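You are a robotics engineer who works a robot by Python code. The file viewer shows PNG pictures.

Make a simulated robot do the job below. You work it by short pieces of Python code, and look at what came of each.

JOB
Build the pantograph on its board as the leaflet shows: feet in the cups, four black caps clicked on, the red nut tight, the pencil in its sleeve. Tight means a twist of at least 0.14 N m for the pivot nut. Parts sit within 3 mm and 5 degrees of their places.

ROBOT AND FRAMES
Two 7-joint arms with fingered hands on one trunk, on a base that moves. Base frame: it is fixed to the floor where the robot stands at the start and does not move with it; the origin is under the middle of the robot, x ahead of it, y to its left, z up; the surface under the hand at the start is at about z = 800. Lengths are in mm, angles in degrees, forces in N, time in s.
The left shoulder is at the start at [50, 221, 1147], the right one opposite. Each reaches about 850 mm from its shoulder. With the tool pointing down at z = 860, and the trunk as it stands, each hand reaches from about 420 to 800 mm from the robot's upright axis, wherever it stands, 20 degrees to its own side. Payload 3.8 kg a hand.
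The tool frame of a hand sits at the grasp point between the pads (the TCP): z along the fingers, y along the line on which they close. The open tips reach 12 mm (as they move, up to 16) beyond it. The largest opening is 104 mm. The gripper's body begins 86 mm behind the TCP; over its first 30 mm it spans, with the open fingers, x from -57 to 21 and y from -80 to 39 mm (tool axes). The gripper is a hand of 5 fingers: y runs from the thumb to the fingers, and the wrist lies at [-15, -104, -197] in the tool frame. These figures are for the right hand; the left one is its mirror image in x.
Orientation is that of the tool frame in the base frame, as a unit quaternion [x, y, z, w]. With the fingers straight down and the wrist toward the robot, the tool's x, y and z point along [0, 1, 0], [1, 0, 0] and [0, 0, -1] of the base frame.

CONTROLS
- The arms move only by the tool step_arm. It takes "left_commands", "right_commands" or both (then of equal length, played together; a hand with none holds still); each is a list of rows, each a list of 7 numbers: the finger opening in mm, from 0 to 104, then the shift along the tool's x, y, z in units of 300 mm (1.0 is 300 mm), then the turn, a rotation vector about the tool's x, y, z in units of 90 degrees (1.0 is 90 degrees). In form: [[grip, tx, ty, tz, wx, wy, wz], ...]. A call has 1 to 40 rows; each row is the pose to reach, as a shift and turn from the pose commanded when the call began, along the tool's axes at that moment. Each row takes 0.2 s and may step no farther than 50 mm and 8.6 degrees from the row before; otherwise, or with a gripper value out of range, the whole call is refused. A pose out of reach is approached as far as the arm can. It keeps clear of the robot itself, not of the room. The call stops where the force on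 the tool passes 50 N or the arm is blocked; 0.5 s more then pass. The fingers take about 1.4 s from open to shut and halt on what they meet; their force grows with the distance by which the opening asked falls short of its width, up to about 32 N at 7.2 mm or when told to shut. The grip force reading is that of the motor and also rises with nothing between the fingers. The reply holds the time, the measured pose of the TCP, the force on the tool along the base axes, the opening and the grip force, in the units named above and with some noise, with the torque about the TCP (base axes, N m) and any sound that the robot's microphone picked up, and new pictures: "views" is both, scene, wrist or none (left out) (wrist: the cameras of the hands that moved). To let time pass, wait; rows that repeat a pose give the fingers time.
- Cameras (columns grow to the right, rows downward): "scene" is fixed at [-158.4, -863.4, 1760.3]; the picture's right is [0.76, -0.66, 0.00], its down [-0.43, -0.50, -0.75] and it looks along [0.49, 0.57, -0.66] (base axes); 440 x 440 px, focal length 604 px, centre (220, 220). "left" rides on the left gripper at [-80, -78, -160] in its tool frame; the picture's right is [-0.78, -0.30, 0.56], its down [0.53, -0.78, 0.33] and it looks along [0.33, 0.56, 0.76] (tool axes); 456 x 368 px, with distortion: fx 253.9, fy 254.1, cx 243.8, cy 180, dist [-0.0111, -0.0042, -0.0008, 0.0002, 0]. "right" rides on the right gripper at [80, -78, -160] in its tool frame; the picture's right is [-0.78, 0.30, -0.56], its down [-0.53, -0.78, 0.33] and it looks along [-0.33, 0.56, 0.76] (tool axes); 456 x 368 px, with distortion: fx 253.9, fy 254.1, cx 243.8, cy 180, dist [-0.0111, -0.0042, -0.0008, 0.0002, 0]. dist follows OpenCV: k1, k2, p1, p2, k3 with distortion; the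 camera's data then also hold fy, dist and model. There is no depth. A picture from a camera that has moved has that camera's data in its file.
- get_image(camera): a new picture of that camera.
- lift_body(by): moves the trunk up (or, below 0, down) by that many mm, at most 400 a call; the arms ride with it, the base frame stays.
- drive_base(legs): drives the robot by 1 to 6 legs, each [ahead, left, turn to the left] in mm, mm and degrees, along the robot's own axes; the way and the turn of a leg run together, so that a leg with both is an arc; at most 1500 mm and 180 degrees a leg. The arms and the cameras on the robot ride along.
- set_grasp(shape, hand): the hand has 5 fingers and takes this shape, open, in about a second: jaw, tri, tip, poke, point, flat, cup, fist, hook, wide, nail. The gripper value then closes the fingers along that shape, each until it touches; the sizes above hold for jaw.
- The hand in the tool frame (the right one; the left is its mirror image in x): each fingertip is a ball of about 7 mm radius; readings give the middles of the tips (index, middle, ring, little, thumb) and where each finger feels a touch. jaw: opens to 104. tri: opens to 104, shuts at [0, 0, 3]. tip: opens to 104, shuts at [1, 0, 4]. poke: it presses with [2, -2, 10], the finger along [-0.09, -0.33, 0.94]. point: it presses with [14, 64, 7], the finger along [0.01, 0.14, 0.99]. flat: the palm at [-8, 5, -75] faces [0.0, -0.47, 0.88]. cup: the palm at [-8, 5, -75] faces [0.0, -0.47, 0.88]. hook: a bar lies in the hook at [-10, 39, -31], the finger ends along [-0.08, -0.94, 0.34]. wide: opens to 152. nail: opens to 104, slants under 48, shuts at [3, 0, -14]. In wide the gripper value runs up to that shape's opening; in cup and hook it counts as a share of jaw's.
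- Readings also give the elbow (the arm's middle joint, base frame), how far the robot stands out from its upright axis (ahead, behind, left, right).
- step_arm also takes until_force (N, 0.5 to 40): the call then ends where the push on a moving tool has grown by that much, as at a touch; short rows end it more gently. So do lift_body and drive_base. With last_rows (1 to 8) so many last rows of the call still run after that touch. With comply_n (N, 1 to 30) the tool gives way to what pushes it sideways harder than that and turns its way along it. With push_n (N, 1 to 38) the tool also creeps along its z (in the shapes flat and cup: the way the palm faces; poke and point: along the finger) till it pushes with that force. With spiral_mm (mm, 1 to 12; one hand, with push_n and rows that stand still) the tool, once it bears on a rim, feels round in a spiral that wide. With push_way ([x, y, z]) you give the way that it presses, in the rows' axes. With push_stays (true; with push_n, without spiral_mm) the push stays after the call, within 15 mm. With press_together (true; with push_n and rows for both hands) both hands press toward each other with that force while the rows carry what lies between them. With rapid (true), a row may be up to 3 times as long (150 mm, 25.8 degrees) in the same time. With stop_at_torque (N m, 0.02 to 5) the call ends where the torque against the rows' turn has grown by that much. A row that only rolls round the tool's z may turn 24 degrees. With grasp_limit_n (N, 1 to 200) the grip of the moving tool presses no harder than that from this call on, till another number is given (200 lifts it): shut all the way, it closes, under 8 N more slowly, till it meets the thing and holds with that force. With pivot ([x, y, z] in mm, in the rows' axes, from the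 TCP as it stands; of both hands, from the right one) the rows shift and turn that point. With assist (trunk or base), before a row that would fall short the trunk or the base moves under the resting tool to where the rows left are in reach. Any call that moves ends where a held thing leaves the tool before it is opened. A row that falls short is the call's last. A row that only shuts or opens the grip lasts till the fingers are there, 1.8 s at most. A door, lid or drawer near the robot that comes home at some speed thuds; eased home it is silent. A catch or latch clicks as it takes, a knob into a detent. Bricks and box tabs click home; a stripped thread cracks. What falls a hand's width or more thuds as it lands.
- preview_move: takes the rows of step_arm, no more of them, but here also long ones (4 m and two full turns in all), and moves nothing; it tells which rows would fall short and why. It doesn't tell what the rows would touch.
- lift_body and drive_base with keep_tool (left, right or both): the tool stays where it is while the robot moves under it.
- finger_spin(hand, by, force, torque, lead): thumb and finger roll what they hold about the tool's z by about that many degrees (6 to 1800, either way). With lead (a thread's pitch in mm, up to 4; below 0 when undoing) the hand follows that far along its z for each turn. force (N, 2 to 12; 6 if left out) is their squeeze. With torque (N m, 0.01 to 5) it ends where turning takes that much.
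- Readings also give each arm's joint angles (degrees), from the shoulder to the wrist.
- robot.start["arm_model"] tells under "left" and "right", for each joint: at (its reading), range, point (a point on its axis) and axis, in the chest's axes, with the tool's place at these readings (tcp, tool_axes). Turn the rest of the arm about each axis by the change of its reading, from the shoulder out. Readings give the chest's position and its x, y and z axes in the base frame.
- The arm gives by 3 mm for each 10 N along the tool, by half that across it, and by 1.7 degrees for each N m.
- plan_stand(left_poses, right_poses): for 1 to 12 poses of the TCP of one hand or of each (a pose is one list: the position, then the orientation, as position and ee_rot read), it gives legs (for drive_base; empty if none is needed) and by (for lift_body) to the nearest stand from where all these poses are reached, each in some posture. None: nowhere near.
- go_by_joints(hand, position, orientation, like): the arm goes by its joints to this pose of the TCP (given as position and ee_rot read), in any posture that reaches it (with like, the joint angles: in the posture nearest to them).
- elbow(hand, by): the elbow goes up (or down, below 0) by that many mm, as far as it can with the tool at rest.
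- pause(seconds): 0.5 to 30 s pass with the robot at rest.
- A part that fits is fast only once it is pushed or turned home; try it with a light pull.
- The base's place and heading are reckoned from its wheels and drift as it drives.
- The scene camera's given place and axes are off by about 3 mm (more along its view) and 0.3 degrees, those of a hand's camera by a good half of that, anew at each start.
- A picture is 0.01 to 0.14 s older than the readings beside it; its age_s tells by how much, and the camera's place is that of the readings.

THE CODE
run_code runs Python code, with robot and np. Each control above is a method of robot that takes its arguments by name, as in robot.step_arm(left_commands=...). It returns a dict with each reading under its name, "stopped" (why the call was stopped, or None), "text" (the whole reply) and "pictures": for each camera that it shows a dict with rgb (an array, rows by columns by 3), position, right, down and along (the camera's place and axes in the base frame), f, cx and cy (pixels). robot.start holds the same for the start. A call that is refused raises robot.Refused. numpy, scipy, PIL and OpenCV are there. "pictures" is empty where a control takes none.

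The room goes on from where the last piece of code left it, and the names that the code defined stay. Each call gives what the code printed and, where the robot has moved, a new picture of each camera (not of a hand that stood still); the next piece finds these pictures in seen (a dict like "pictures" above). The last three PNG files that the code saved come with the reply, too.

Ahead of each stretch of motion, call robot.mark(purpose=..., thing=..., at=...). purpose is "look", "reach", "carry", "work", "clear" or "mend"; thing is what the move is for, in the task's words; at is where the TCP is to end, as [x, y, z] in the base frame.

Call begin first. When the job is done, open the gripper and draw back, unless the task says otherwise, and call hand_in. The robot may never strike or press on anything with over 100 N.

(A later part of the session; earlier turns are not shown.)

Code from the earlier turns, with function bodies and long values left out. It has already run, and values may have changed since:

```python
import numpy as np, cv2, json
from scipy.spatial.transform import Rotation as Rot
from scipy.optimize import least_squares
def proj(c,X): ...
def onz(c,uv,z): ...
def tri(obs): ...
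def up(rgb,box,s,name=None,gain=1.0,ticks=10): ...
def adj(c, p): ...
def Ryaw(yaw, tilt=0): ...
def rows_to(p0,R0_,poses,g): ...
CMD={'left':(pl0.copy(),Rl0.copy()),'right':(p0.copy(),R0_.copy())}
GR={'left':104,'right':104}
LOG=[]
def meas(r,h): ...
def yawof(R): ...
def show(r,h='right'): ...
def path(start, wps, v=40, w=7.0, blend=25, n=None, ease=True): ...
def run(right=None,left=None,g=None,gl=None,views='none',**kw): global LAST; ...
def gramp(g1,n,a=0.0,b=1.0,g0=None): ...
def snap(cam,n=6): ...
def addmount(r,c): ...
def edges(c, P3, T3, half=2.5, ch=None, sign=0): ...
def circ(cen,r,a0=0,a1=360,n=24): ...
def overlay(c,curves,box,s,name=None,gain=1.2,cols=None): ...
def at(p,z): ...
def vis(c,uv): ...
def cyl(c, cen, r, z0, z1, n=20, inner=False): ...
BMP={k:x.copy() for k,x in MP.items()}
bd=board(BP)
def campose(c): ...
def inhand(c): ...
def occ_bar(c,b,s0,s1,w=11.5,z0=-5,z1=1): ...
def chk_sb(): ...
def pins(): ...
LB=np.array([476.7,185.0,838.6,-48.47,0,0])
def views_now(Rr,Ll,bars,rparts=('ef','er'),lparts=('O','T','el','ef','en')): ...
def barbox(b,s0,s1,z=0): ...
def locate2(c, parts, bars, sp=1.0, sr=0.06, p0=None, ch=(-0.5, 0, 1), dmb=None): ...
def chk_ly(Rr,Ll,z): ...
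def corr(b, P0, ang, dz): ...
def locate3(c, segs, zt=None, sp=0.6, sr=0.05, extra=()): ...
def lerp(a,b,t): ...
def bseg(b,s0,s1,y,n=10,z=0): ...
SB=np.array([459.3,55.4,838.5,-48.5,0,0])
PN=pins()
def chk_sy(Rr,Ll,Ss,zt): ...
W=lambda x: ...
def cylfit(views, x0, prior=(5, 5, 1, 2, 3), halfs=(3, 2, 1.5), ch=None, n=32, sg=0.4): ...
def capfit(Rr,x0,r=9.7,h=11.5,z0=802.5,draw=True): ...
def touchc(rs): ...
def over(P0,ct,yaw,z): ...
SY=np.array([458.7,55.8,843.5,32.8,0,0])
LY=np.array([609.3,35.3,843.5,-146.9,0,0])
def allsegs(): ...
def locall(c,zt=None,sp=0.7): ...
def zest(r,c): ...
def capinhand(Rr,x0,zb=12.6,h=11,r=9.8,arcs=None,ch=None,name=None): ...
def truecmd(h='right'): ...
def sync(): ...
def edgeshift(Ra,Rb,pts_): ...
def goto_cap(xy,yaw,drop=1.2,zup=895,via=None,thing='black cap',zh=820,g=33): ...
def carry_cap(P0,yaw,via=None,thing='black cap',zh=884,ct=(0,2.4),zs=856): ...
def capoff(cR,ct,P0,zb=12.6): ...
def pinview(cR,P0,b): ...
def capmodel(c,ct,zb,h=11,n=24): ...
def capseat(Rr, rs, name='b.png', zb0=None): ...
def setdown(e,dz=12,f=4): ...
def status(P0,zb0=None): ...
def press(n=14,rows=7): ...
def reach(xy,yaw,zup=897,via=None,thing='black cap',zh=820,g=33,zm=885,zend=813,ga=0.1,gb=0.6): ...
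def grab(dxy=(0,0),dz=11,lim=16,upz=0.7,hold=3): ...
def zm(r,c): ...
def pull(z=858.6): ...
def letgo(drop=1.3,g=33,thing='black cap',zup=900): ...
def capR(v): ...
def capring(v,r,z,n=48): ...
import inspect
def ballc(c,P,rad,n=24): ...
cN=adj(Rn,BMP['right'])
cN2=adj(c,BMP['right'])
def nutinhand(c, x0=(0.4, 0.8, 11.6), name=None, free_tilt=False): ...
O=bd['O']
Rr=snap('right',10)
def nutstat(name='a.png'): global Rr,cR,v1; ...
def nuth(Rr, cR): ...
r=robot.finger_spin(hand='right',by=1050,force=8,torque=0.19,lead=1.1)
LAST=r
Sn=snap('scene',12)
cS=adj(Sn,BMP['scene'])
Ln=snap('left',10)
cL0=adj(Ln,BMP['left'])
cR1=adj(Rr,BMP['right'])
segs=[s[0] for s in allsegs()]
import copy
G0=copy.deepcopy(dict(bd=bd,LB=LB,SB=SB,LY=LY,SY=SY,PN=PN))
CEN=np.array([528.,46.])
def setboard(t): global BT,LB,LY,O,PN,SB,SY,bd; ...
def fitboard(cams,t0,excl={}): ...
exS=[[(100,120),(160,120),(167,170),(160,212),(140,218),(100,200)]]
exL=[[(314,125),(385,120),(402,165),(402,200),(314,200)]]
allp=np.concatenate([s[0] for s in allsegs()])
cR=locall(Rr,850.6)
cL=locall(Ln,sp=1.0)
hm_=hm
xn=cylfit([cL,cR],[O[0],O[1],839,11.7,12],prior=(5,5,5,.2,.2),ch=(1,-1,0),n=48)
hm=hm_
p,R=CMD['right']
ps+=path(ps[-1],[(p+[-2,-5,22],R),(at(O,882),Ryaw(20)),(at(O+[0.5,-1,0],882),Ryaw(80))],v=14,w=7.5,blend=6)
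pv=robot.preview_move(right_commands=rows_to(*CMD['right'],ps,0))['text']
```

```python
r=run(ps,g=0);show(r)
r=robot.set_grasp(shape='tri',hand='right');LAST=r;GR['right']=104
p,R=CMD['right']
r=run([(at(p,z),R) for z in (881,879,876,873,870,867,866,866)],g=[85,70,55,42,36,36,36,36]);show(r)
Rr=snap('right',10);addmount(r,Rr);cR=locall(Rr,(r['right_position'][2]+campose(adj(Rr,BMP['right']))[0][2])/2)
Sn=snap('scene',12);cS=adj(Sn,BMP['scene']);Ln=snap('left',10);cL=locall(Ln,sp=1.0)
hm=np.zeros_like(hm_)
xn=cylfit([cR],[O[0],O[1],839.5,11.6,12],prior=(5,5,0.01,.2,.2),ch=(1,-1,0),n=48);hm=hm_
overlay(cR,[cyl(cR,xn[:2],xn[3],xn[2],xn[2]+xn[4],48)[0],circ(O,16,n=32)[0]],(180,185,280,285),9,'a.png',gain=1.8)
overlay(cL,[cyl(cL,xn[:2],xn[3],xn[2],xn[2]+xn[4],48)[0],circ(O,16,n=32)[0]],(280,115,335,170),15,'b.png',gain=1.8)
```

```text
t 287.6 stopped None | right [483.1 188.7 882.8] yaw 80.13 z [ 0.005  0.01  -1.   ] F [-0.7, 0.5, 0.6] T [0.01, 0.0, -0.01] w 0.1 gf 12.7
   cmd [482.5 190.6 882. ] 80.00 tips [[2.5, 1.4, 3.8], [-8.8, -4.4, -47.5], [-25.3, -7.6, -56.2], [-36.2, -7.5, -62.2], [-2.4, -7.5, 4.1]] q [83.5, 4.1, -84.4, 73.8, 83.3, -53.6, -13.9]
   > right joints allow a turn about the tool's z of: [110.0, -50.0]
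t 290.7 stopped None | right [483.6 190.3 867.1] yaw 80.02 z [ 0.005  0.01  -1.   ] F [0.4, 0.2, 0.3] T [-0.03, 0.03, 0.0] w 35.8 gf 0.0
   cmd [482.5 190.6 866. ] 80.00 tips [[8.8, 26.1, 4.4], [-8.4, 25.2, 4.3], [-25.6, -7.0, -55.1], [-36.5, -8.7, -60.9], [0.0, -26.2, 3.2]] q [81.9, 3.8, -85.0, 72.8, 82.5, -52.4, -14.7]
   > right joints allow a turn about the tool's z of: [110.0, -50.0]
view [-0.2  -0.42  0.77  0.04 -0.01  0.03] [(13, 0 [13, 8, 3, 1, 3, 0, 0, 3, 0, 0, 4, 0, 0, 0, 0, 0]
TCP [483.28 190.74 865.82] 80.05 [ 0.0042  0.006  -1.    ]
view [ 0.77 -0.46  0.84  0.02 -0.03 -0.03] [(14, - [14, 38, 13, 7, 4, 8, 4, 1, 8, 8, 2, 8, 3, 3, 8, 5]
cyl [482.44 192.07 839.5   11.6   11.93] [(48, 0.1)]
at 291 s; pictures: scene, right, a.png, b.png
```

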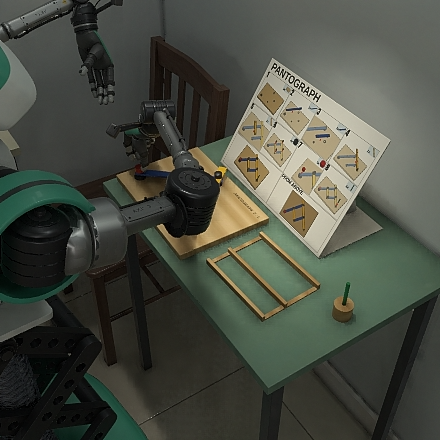

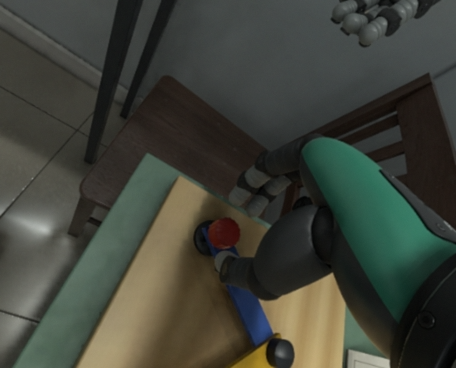

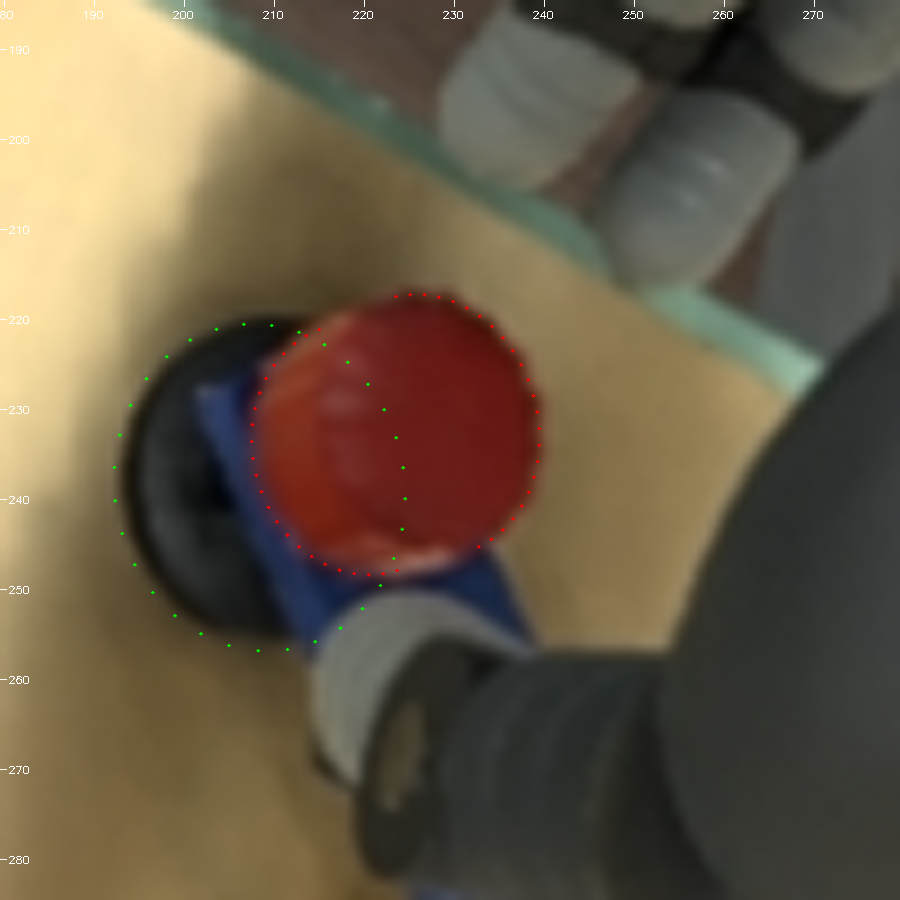

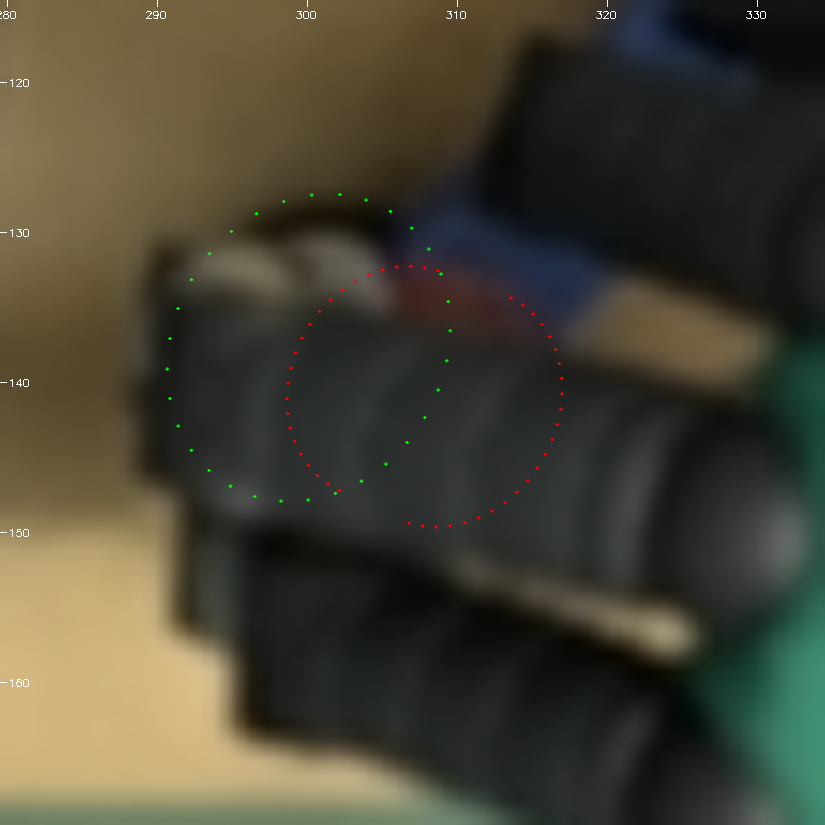

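```python
p,R=CMD['right'];q=p+[-0.5,-0.1,0]
robot.mark(purpose='reach',thing='red nut',at=[O[0],O[1],852])
r=run([(at(q,z),R) for z in (863,859.5,856,853.5,852)],g=36,until_force=3);show(r)
assert not r['stopped']
r=run([CMD['right']]*4,g=0,grasp_limit_n=22);show(r)
print(touchc([r]))
Rr=snap('right',10);addmount(r,Rr);cR=locall(Rr,(r['right_position'][2]+campose(adj(Rr,BMP['right']))[0][2])/2)
v1=nutinhand(Rr,x0=(0.4,0.8,campose(cR)[0][2]-840),name='a.png')
```

```text
t 292.1 stopped None | right [482.3 189.2 850.9] yaw 80.02 z [ 0.005  0.01  -1.   ] F [0.2, 0.6, -0.7] T [0.02, 0.0, 0.01] w 36.2 gf 0.0
   cmd [482.  190.5 852. ] 80.00 tips [[8.8, 26.1, 4.4], [-8.4, 25.2, 4.3], [-24.4, -6.6, -56.1], [-36.2, -7.7, -62.4], [0.0, -26.2, 3.2]] q [80.6, 3.7, -85.5, 72.0, 81.9, -51.4, -15.4]
   > right joints allow a turn about the tool's z of: [110.0, -50.0]
t 294.4 stopped None | right [483.9 189.4 852.2] yaw 79.90 z [ 0.005  0.008 -1.   ] F [1.4, 1.8, 0.7] T [0.04, -0.04, -0.03] w 13.7 gf 22.1
   cmd [482.  190.5 852. ] 80.00 tips [[9.3, 13.1, 4.3], [-8.9, 12.8, 3.8], [-25.5, -6.1, -64.2], [-36.8, -5.9, -70.0], [1.1, -16.1, 2.5]] q [80.6, 3.7, -85.5, 72.0, 81.8, -51.3, -15.4]
   > left_mean force: [0.04, -0.03, 0.01]
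   > right_mean force: [0.5, 0.8, 0.02]
   > right_touch: [[7.3, 10.3, 5.1], [-5.0, 9.7, 5.8], -, -, [-0.7, -11.8, 3.1]]
   > right joints allow a turn about the tool's z of: [110.0, -50.0]
(array([ 1.39924083,  0.01664129, 11.36613167]), array([[  7.3,  10.3,   5.1],
       [ -5. ,   9.7,   5.8],
       [ -0.7, -11.8,   3.1]]))
view [-0.78  0.39 -0.42 -0.03 -0.01  0.  ] [(13, 0 [13, 8, 0, 1, 3, 0, 0, 2, 0, 0, 4, 0, 0, 0, 0, 0]
TCP [483.7  190.32 852.03] 79.87 [ 0.0054  0.0077 -1.    ]
nut in hand [ 1.67  0.98 12.04] tilt [-0.  0.] 54 0.201
at 294 s; pictures: scene, right, a.png
```

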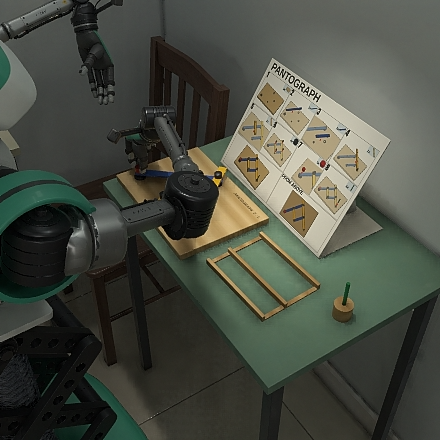

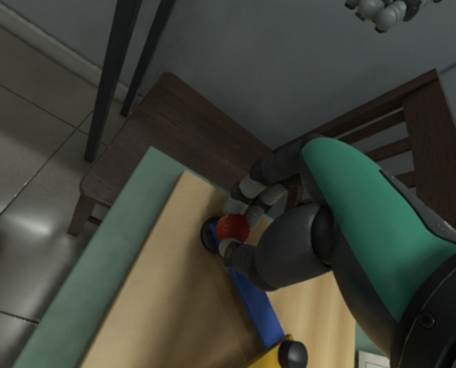

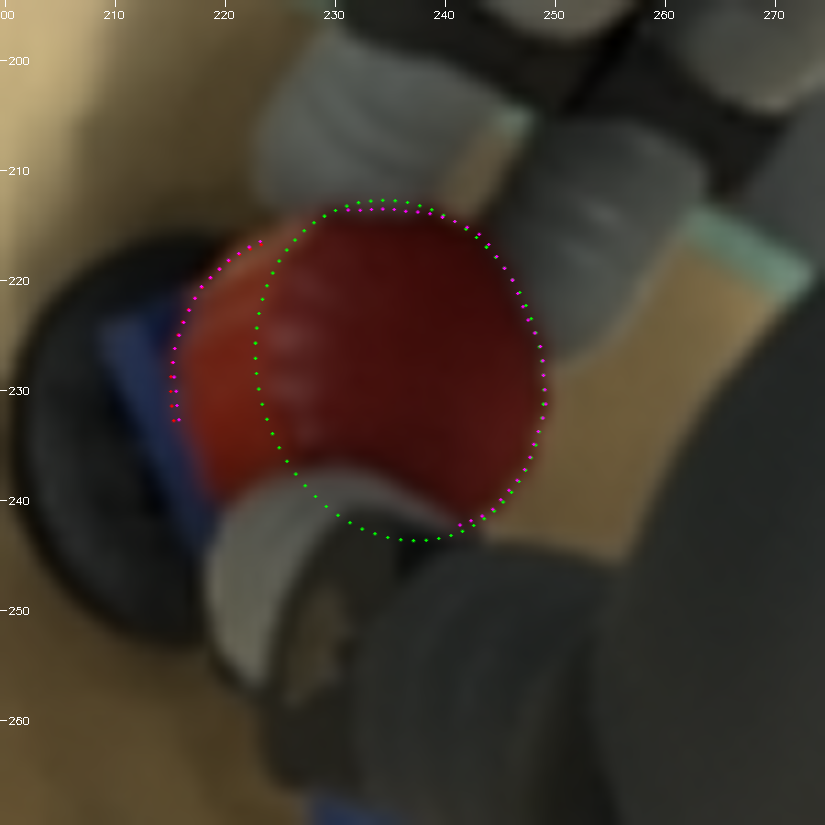

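```python
def twist(total,step,tq,cen=(1.2,0.0),dzpt=0.0):
    p,R=CMD['right'];y0=yawof(R);c0=p+R@np.r_[cen,0];n=int(round(total/step))
    def pose(a): Rk=Ryaw(y0-a);return (c0-Rk@np.r_[cen,0]-[0,0,dzpt*a/360],Rk)
    r=run([pose(step*(k+1)) for k in range(n)],g=0,stop_at_torque=tq);show(r)
    if r['stopped']:
        a=y0-yawof(meas(r,'right')[1]);CMD['right']=pose(a);sync()
    return r
robot.mark(purpose='work',thing='red nut',at=[O[0],O[1],852])
Rb4=Rr
r=twist(54,1.8,0.18)
Rr=snap('right',10);addmount(r,Rr);cR=locall(Rr,(r['right_position'][2]+campose(adj(Rr,BMP['right']))[0][2])/2)
v1=nutinhand(Rr,x0=(1.4,0.8,campose(cR)[0][2]-840),name='a.png')
```

```text
t 297.3 stopped stopped in row 10 (right hand): the torque grew by the amount asked; the commanded pose is now the measured one | right [481.4 189.9 851.5] yaw 64.59 z [-0.001  0.015 -1.   ] F [-1.6, 0.9, 1.2] T [0.03, -0.04, 0.18] w 12.9 gf 22.0
   cmd [481.4 189.9 851.5] 64.59 tips [[9.1, 11.6, 4.7], [-9.5, 14.6, 3.4], [-25.7, -5.4, -65.6], [-36.9, -6.0, -71.6], [-2.7, -14.9, 2.0]] q [82.4, 5.4, -89.3, 78.8, 68.2, -49.1, 12.1]
   > right_touch: [[6.4, 10.7, 3.6], [-8.0, 10.3, 3.9], -, -, [-2.3, -10.9, 1.9]]
   > right joints allow a turn about the tool's z of: [100.0, -60.0]
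   > stopped in row 10 (right hand): the torque grew by the amount asked; the commanded pose is now the measured one
commanded [481.76 189.88 851.7 ] [0.32 0.54 0.63]
view [-0.52  0.76  0.17 -0.01 -0.01  0.02] [(11, 0 [11, 9, 2, 3, 0, 4, 0, 0, 3, 1, 0, 1, 0, 0]
TCP [481.38 191.15 850.95] 64.64 [-0.0017  0.0142 -0.9999]
nut in hand [-0.44  0.79 10.97] tilt [-0. -0.] 54 0.21
at 297 s; pictures: scene, right, a.png
```

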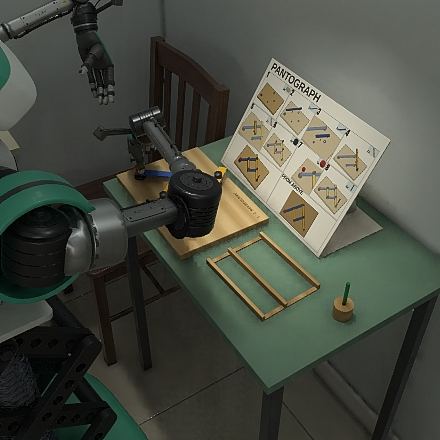

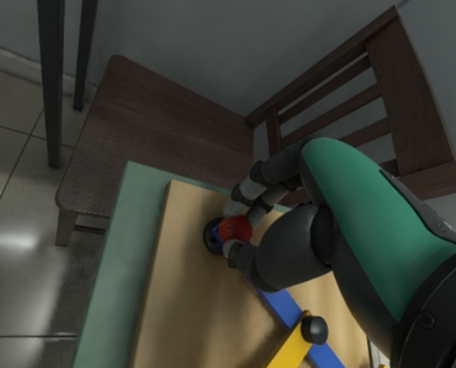

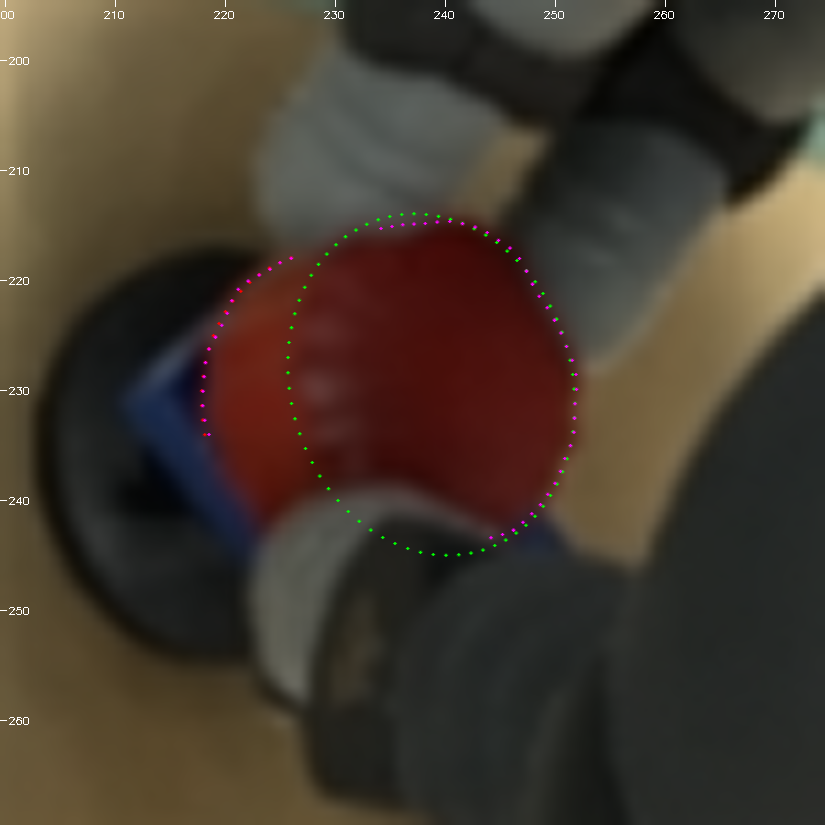

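```python
g_=robot.get_image(camera='right');print([k for k in g_.keys()])
Ts=[]
if 'right_ft_torque' in g_:
    for k in range(12):
        g_=robot.get_image(camera='right');Ts.append(g_['right_ft_torque'])
    print(np.mean(Ts,0),np.std(Ts,0),g_['time_s'])
nuth(Rr,cR)
print([ (x['time_s'],x['right_ft_torque'][2]) for x in LOG[-12:]])
```

```text
['stopped', 'text', 'taken', 'pictures']
nut in hand [-0.76  1.14 11.61] tilt [-0. -0.] 54 0.198
bottom z 838.88 side [ 0.02 -0.05]
[(185.2, -0.01), (187.5, -0.01), (192.6, 0.03), (195.2, -0.01), (196.9, -0.01), (217.4, -0.02), (282.7, 0.02), (287.6, -0.01), (290.7, 0.0), (292.1, 0.01), (294.4, -0.03), (297.3, 0.18)]
at 297 s; pictures: none, as the robot has not moved
```

```python
for k in range(3):
    r=robot.pause(seconds=0.5);LAST=r;print(r['right_ft_torque'],r['right_mean force'],r.get('heard'))
```

```text
[0.05, 0.04, 0.21] [-1.11, 0.3, 0.57] None
[0.01, 0.0, 0.24] [-1.19, 0.18, 0.54] None
[0.06, 0.0, 0.2] [-0.69, 0.07, 1.0] None
at 299 s; pictures: scene
```

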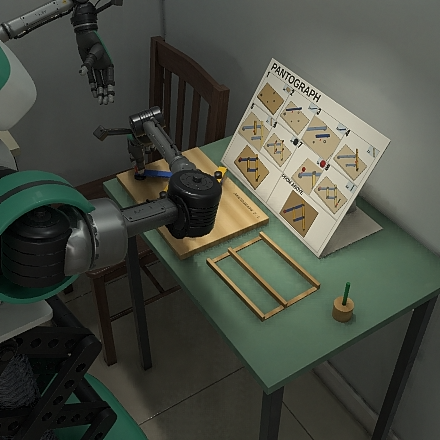

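```python
Sn=snap('scene',12);cS=adj(Sn,BMP['scene'])
gr=(-0.7,1,-0.3)
def rodfit(views,b,t,rad=3.7,s0=0.08,s1=0.92,ch=None,n=14,prior=3,halfs=(4,2.5,2),free_r=True):
    # a rod between heights b[2] and t[2]; fits both ends' x,y and the radius
    x=np.r_[b[:2],t[:2],rad];x0=x.copy();ss=np.linspace(s0,s1,n)
    def sil(c,v):
        B=np.r_[v[:2],b[2]];T=np.r_[v[2:4],t[2]];a=(T-B)/np.linalg.norm(T-B);Pc=B+ss[:,None]*(T-B)
        w=np.cross(a,Pc-c['position']);w/=np.linalg.norm(w,axis=1)[:,None]
        return np.r_[Pc+v[4]*w,Pc-v[4]*w],np.tile(a,(2*n,1))
    for h in halfs:
        M=[]
        for c in views:
            P,T=sil(c,x);hh=min(h,0.9*np.linalg.norm(proj(c,P[0])-proj(c,P[n]))*0.7);uv,nn,g=edges(c,P,T,hh,ch=ch);M.append((uv,nn,(g>2)&vis({**c,'cam':'scene'},uv)))
        def f(v,sep=False):
            r=[(((proj(c,sil(c,v)[0])-uv)*nn).sum(1)/0.3)[ok] for c,(uv,nn,ok) in zip(views,M)]
            return r if sep else np.concatenate(r+[(v-x0)/np.array([prior]*4+[1 if free_r else 0.01])])
        x=least_squares(f,x,loss='soft_l1').x
    print('rod',x.round(2),[(len(r),round(float(np.median(abs(r)))*0.3,2) if len(r) else 0) for r in f(x,True)]);return x,[sil(c,x)[0] for c in views]
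x,S=rodfit([cS,cN,cN2],np.array([539.5,-429.4,835.6]),np.array([540.7,-427.9,895.5]))
overlay(cN,[S[1],circ([x[2],x[3],895.5],x[4])[0],circ([x[0],x[1],835.6],x[4])[0]],(215,70,305,160),10,'a.png',gain=1.4)
overlay(cS,[S[0],circ([x[2],x[3],895.5],x[4])[0]],(325,275,365,325),18,'b.png',gain=1.6)
print('sleeve',bd['P'],LY)
PX=x
```

```text
rod [ 540.57 -428.73  541.48 -428.33    3.79] [(28, 0.1), (28, 0.3), (28, 0.3)]
sleeve [439.72657204 -64.82395071 820.28751442] [ 611.01496144   38.49470078  843.5        -148.34644121    0.
    0.        ]
at 299 s; pictures: a.png, b.png
```

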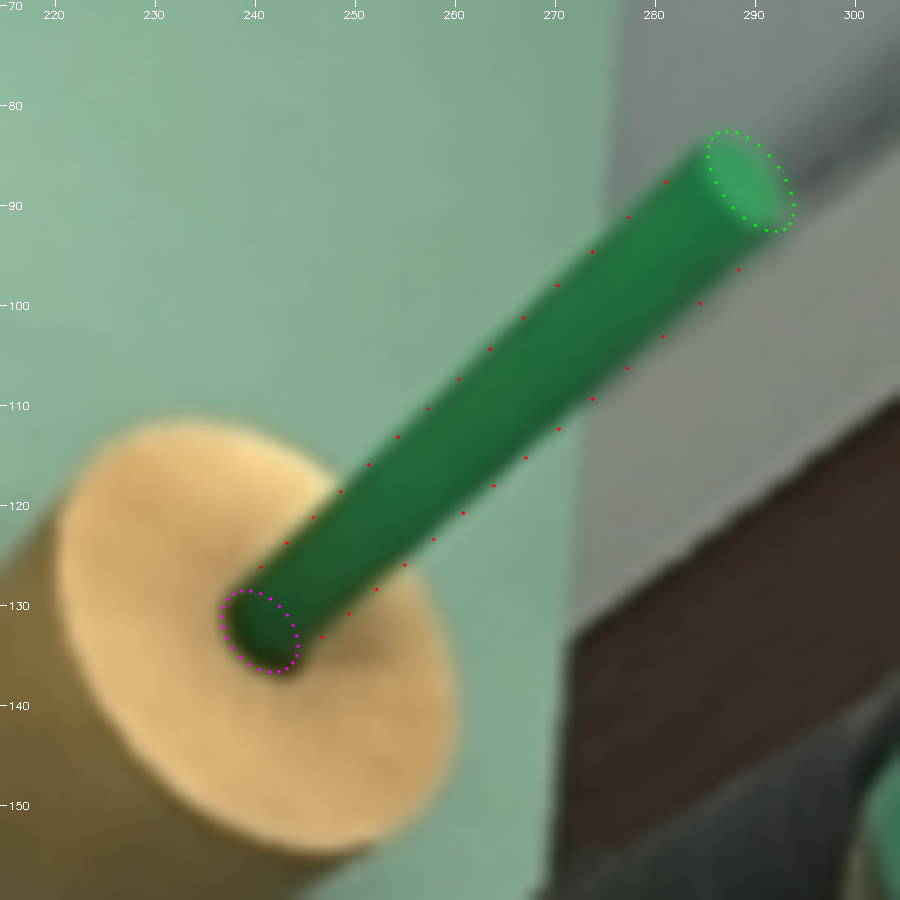

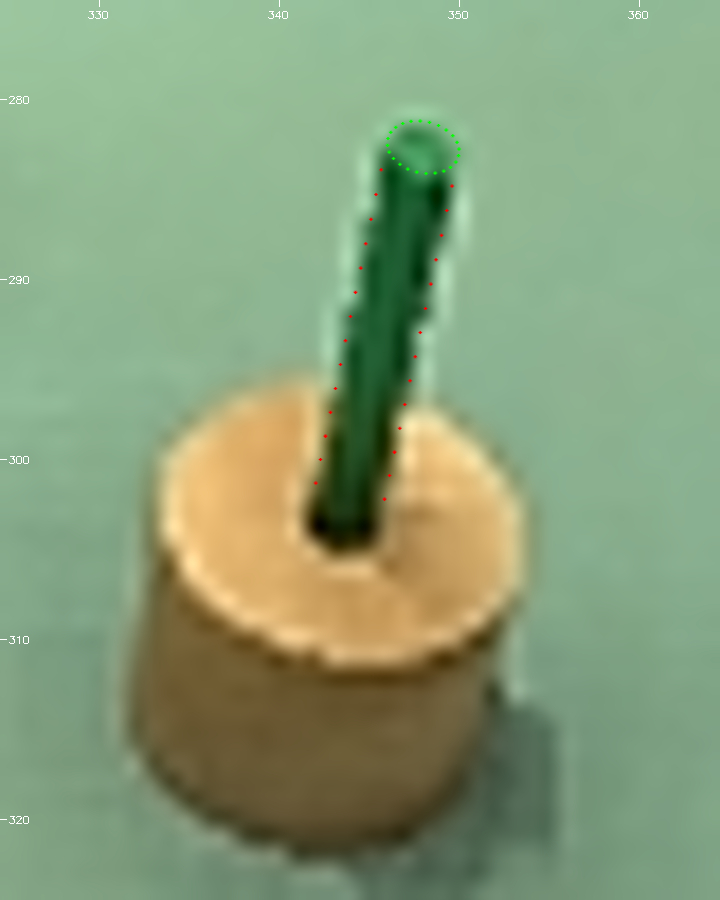

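```python
p,R=CMD['right'];R=Ryaw(yawof(R));
robot.mark(purpose='clear',thing='red nut',at=[p[0],p[1],900])
r=run([(p,R),(p,R)],g=[0,32]);show(r)
RP=Ryaw(-10);tgt=np.array([541.5,-428.9,904])
ps=path(CMD['right'],[(at(p,875),R),(at(p+[2,-25,0],915),R),(at(tgt+[-8,45,0],945),RP),(at(tgt,935),RP),(tgt,RP)],v=38,w=7,blend=16);ps+=[ps[-1]]
pv=robot.preview_move(right_commands=rows_to(*CMD['right'],ps,26))['text'];print(len(ps),pv[:600]);assert 'fall short' not in pv
print(np.round([np.r_[a,yawof(b)] for a,b in ps],1))
robot.mark(purpose='reach',thing='pencil',at=[541.5,-428.9,889])
r=run(ps,g=gramp(26,len(ps),0.2,0.6));show(r)
Rr=snap('right',10);addmount(r,Rr);cP=adj(Rr,BMP['right']);print(campose(cP))
Sn=snap('scene',12);cS2=adj(Sn,BMP['scene']);Ln=snap('left',10)
up(Rr['rgb'],(170,180,290,290),8,'a.png',gain=1.6)
up(Ln['rgb'],(270,0,456,180),5,'b.png',gain=1.6)
```

```text
t 300.5 stopped None | right [481.6 189.5 850.3] yaw 64.34 z [-0.003  0.013 -1.   ] F [-0.5, -0.6, -0.1] T [0.0, 0.0, 0.0] w 32.6 gf 0.0
   cmd [481.8 189.9 851.7] 64.59 tips [[9.0, 23.6, 3.2], [-9.2, 23.4, 4.0], [-24.8, -7.2, -58.6], [-35.5, -9.4, -62.4], [0.0, -24.2, 3.1]] q [82.4, 5.3, -89.4, 78.8, 67.9, -49.2, 12.7]
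   > left_mean force: [0.13, -0.03, -0.27]
   > right_mean force: [-0.3, 0.32, 0.5]
   > right joints allow a turn about the tool's z of: [100.0, -60.0]
22 every row is in reach
right fingertips at the last pose, as now bent (base frame): [[563.0, -425.0, 892.0], [559.0, -442.0, 892.0], [527.0, -454.0, 954.0], [523.0, -464.0, 958.0], [515.0, -425.0, 893.0]]
[[ 481.8  189.7  864.4   64.6]
 [ 482.6  179.   892.3   64.6]
 [ 484.7  154.8  914.8   63.1]
 [ 487.9  119.   917.5   58.3]
 [ 491.2   82.7  919.5   53.4]
 [ 494.5   46.4  921.5   48.5]
 [ 497.8   10.2  923.5   43.6]
 [ 501.1  -26.1  925.4   38.6]
 [ 504.4  -62.4  927.4   33.7]
 [ 507.6  -98.6  929.4   28.8]
 [ 510.9 -134.9  931.4   23.8]
 [ 514.2 -171.1  933.4   18.9]
 [ 517.5 -207.4  935.4   14. ]
 [ 520.8 -243.7  937.3    9.1]
 [ 524.1 -279.9  939.3    4.1]
 [ 527.4 -316.2  941.3   -0.8]
 [ 530.7 -352.5  943.3   -5.7]
 [ 534.5 -388.5  943.3   -9.7]
 [ 540.2 -421.5  934.5  -10. ]
 [ 541.5 -428.9  913.1  -10. ]
 [ 541.5 -428.9  904.   -10. ]
 [ 541.5 -428.9  904.   -10. ]]
t 305.1 stopped None | right [ 537.  -431.4  896.2] yaw -10.22 z [-0.004  0.015 -1.   ] F [0.1, -0.7, -0.4] T [0.01, -0.02, -0.02] w 26.3 gf 0.0
   cmd [ 541.5 -428.9  904. ] -10.00 tips [[9.0, 19.6, 3.5], [-9.1, 19.4, 4.3], [-24.0, -7.0, -54.2], [-36.7, -8.0, -62.7], [0.5, -20.9, 2.8]] q [79.7, 82.4, -79.7, 101.1, 65.4, -51.4, 37.6]
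   > right joints allow a turn about the tool's z of: [160.0, -120.0]
(array([ 537.09330579, -429.98751561,  896.02608575]), array([[ 0.17506767,  0.98455438, -0.00199674],
       [ 0.98445437, -0.17501997,  0.01475116],
       [ 0.01417385, -0.00454815, -0.9998892 ]]))
at 305 s; pictures: scene, right, a.png, b.png
```

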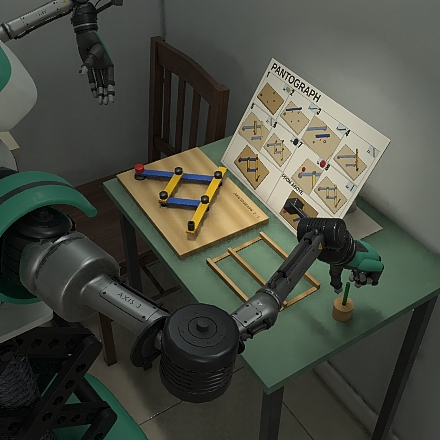

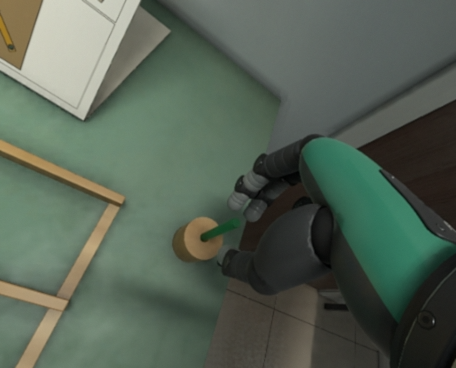

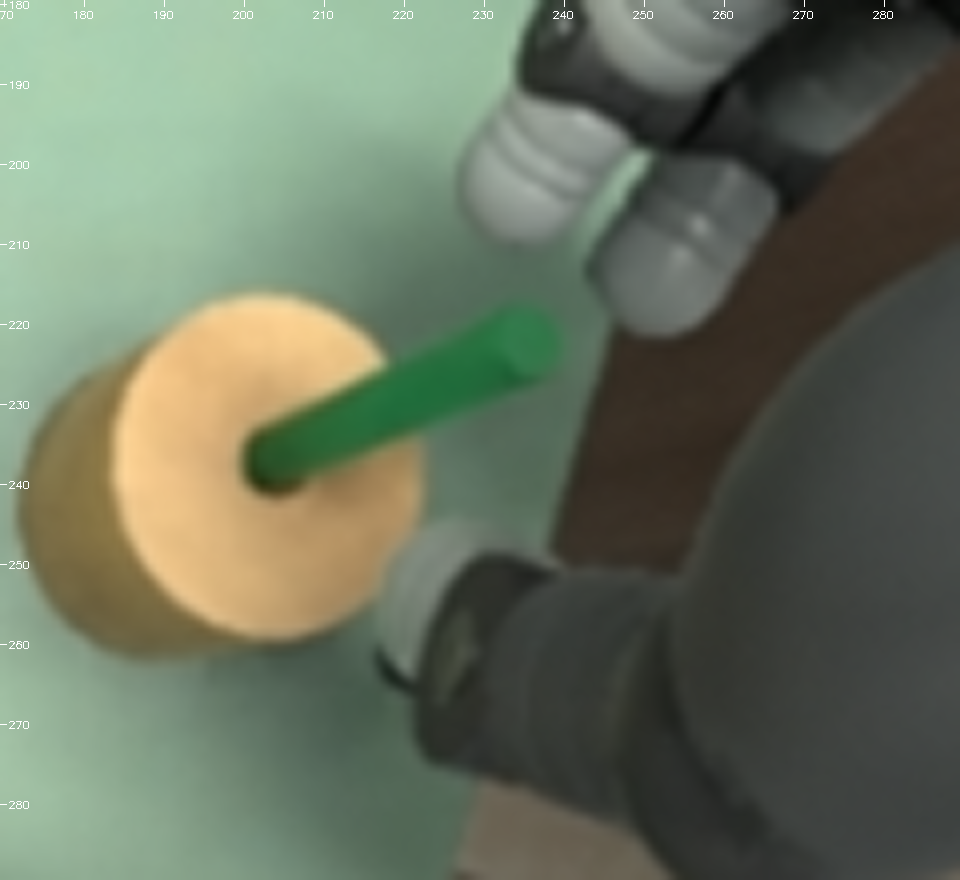

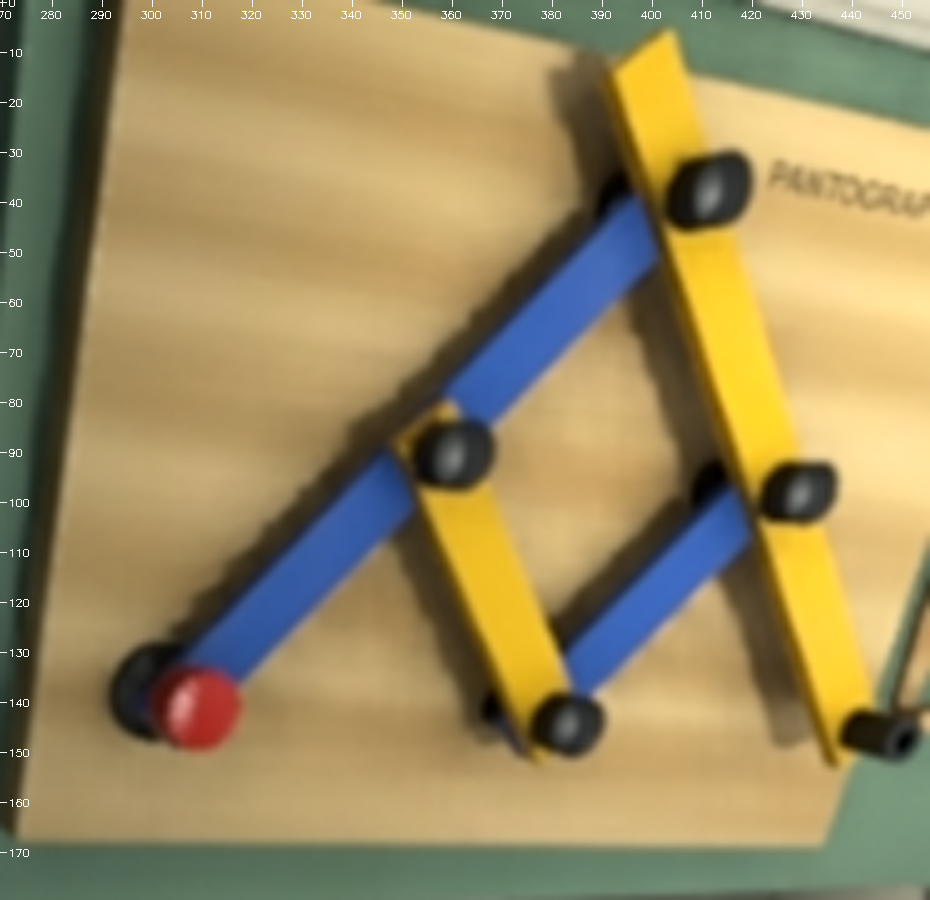

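```python
pm,Rm=meas(LAST,'right')
Rt=Rot.from_rotvec([-0.0125*-1*-1,0,0]).as_matrix()
zt=np.array([-0.005,0.0135,-1]);zt/=np.linalg.norm(zt);ax=np.cross([0,0,-1],zt);Rtrue=Rot.from_rotvec(ax).as_matrix()@Ryaw(-10.15);print(Rtrue[:,2],yawof(Rtrue))
CMD['right']=(pm,Rtrue);sync()
x,S=rodfit([cS,cN,cN2,cP],np.array([540.5,-428.7,835.6]),np.array([541.4,-428.3,895.0]))
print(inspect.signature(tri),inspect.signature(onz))
top=tri([cN,cP],[np.array([288.3,88.0]),np.array([235.3,222.4])]) if len(inspect.signature(tri).parameters)==2 else None
print(top)
pT,RT=campose(cP)
for z in (894,895,896):
    w=onz(cP,np.array([235.3,222.4]),z);print(z,w,RT.T@(np.ravel(w)-pT))
print('base',onz(cP,np.array([203.8,237.2]),835.6))
overlay(cP,[S[3],circ([x[2],x[3],895],x[4])[0],circ([x[0],x[1],835.6],x[4])[0]],(185,195,265,265),11,'a.png',gain=1.4)
```

```text
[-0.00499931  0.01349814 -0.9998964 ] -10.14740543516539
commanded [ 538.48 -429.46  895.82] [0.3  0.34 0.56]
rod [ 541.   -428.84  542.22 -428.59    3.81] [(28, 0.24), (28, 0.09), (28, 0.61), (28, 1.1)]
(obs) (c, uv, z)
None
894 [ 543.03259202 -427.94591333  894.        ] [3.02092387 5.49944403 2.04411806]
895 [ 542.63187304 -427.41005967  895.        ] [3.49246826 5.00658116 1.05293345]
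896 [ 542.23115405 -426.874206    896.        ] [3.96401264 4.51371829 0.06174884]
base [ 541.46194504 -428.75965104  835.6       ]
at 305 s; pictures: scene, a.png
```

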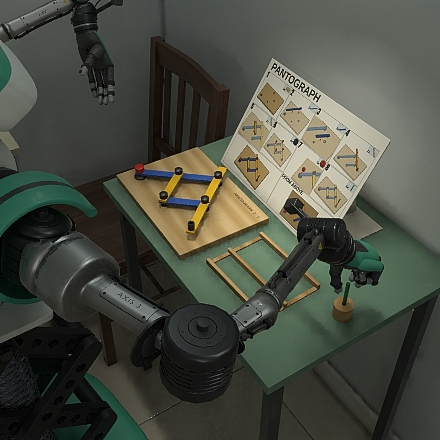

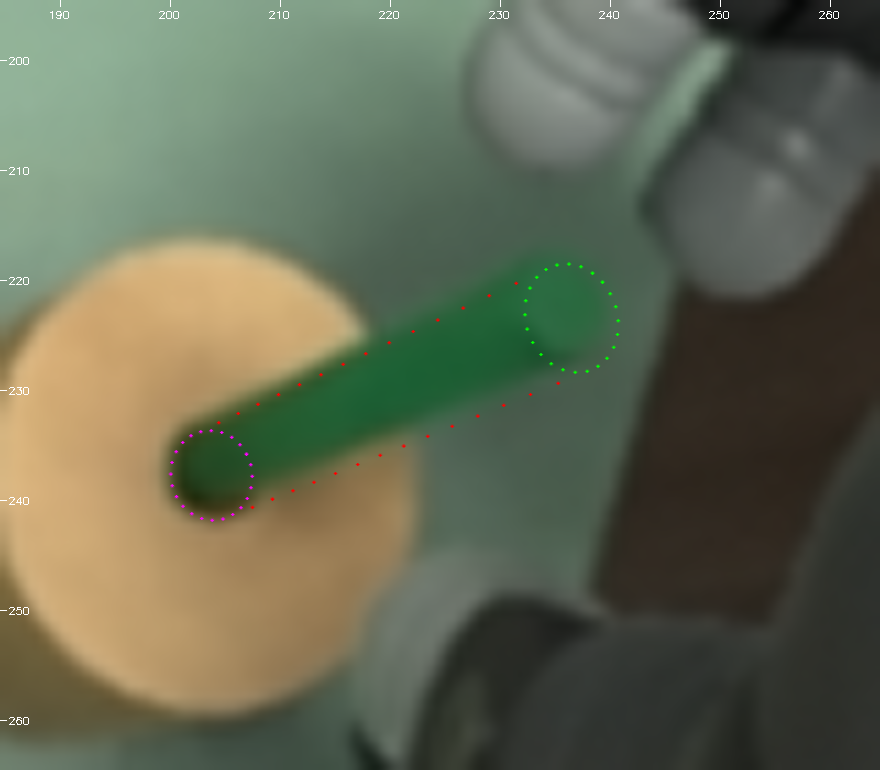

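```python
p,R=CMD['right'];q=p+[2.7,2.0,-7.8]
robot.mark(purpose='reach',thing='pencil',at=q.tolist())
ps=path((p,R),[(q,RP)],v=3.5,n=4);ps+=[ps[-1]]
r=run(ps,g=[26,24,22,20,20]);show(r)
Rr=snap('right',10);addmount(r,Rr);cP2=adj(Rr,BMP['right']);pT,RT=campose(cP2);print(pT,RT[:,2])
x,S=rodfit([cP2],np.array([541.3,-428.8,835.6]),np.array([542.7,-427.6,894.6]),ch=gr)
overlay(cP2,[S[0],circ([x[2],x[3],894.6],x[4])[0],circ([x[0],x[1],835.6],x[4])[0]],(185,195,275,270),11,'a.png',gain=1.6)
print(RT.T@(np.r_[x[2:4],894.6]-pT))
```

```text
t 306.3 stopped None | right [ 540.5 -427.9  886.9] yaw -10.14 z [ 0.001 -0.002 -1.   ] F [0.6, 1.0, 0.5] T [0.01, 0.03, -0.04] w 19.2 gf 0.1
   cmd [ 541.2 -427.5  888. ] -10.00 tips [[8.5, 17.1, 3.5], [-8.7, 16.1, 3.7], [-25.6, -7.5, -55.2], [-36.7, -8.0, -62.7], [0.1, -16.8, 3.1]] q [78.9, 81.4, -80.1, 101.0, 62.8, -50.9, 39.3]
   > right joints allow a turn about the tool's z of: [160.0, -120.0]
[ 540.10931469 -429.35790823  886.93542121] [ 0.00197217 -0.00121689 -0.99999731]
rod [ 541.48 -429.69  541.52 -427.48    3.52] [(28, 0.09)]
[ 2.08604399  1.07250827 -7.66406578]
at 306 s; pictures: scene, right, a.png
```

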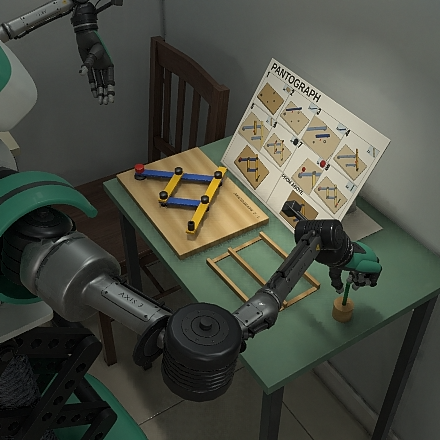

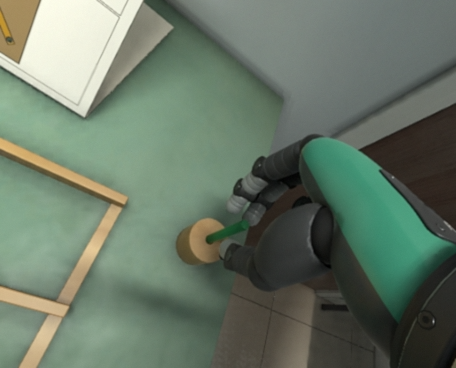

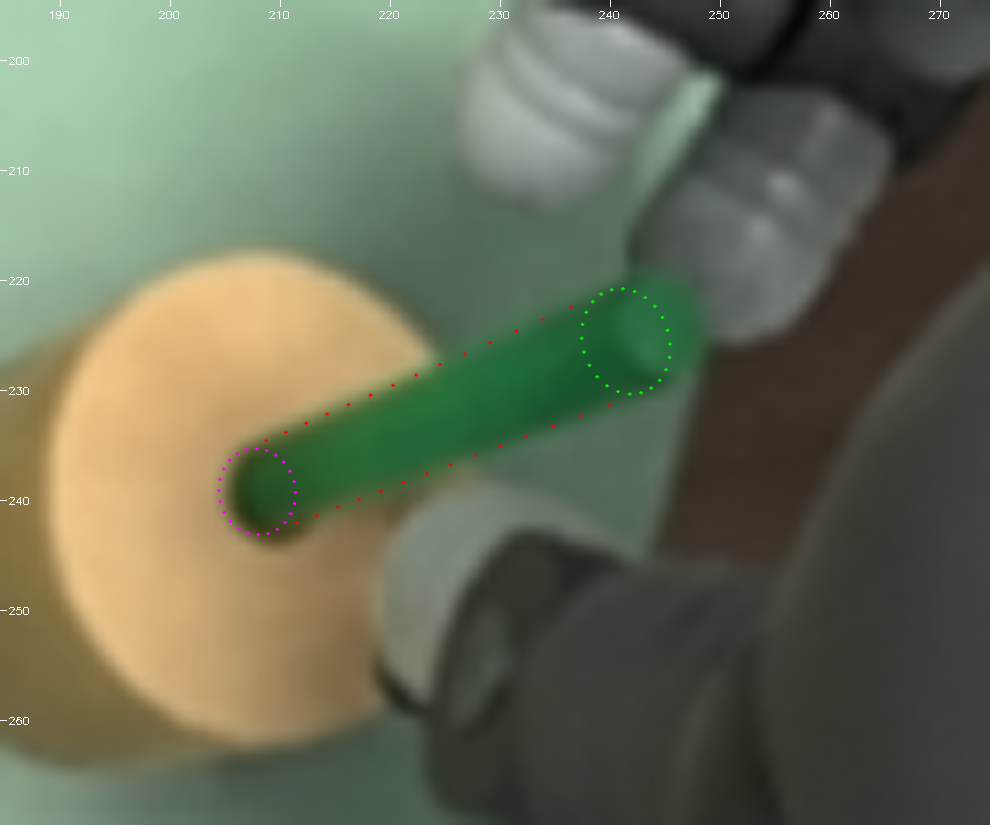

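```python
w=onz(cP2,np.array([244.6,224.3]),894.6);print(RT.T@(np.ravel(w)-pT))
r=run([CMD['right']]*4,g=0,grasp_limit_n=9);show(r)
Rr=snap('right',10);addmount(r,Rr);cP3=adj(Rr,BMP['right']);pT,RT=campose(cP3);print(pT,RT[:,2])
up(Rr['rgb'],(180,190,280,275),10,'a.png',gain=1.6)
Sn=snap('scene',8);up(Sn['rgb'],(320,255,380,325),13,'b.png',gain=1.6)
```

```text
[-0.08294698  3.25197762 -7.65752061]
t 308.2 stopped None | right [ 540.6 -427.9  887.2] yaw -10.14 z [ 0.001 -0.002 -1.   ] F [0.0, -0.6, -0.2] T [-0.04, -0.02, 0.01] w 0.2 gf 9.2
   cmd [ 541.2 -427.5  888. ] -10.00 tips [[8.3, 1.4, 2.9], [-9.6, 4.6, 2.1], [-25.5, -8.0, -62.1], [-35.6, -8.6, -68.4], [0.2, -0.5, 1.2]] q [78.9, 81.4, -80.1, 101.1, 62.8, -50.9, 39.3]
   > left_mean force: [-0.04, -0.1, 0.07]
   > right_mean force: [0.12, 0.0, -0.03]
   > right_touch: [[4.0, 9.3, -7.3], -, -, -, -]
   > right joints allow a turn about the tool's z of: [160.0, -120.0]
[ 540.1830261  -429.34535807  887.26518664] [ 0.00239953 -0.00125403 -0.99999633]
at 308 s; pictures: scene, right, a.png, b.png
```

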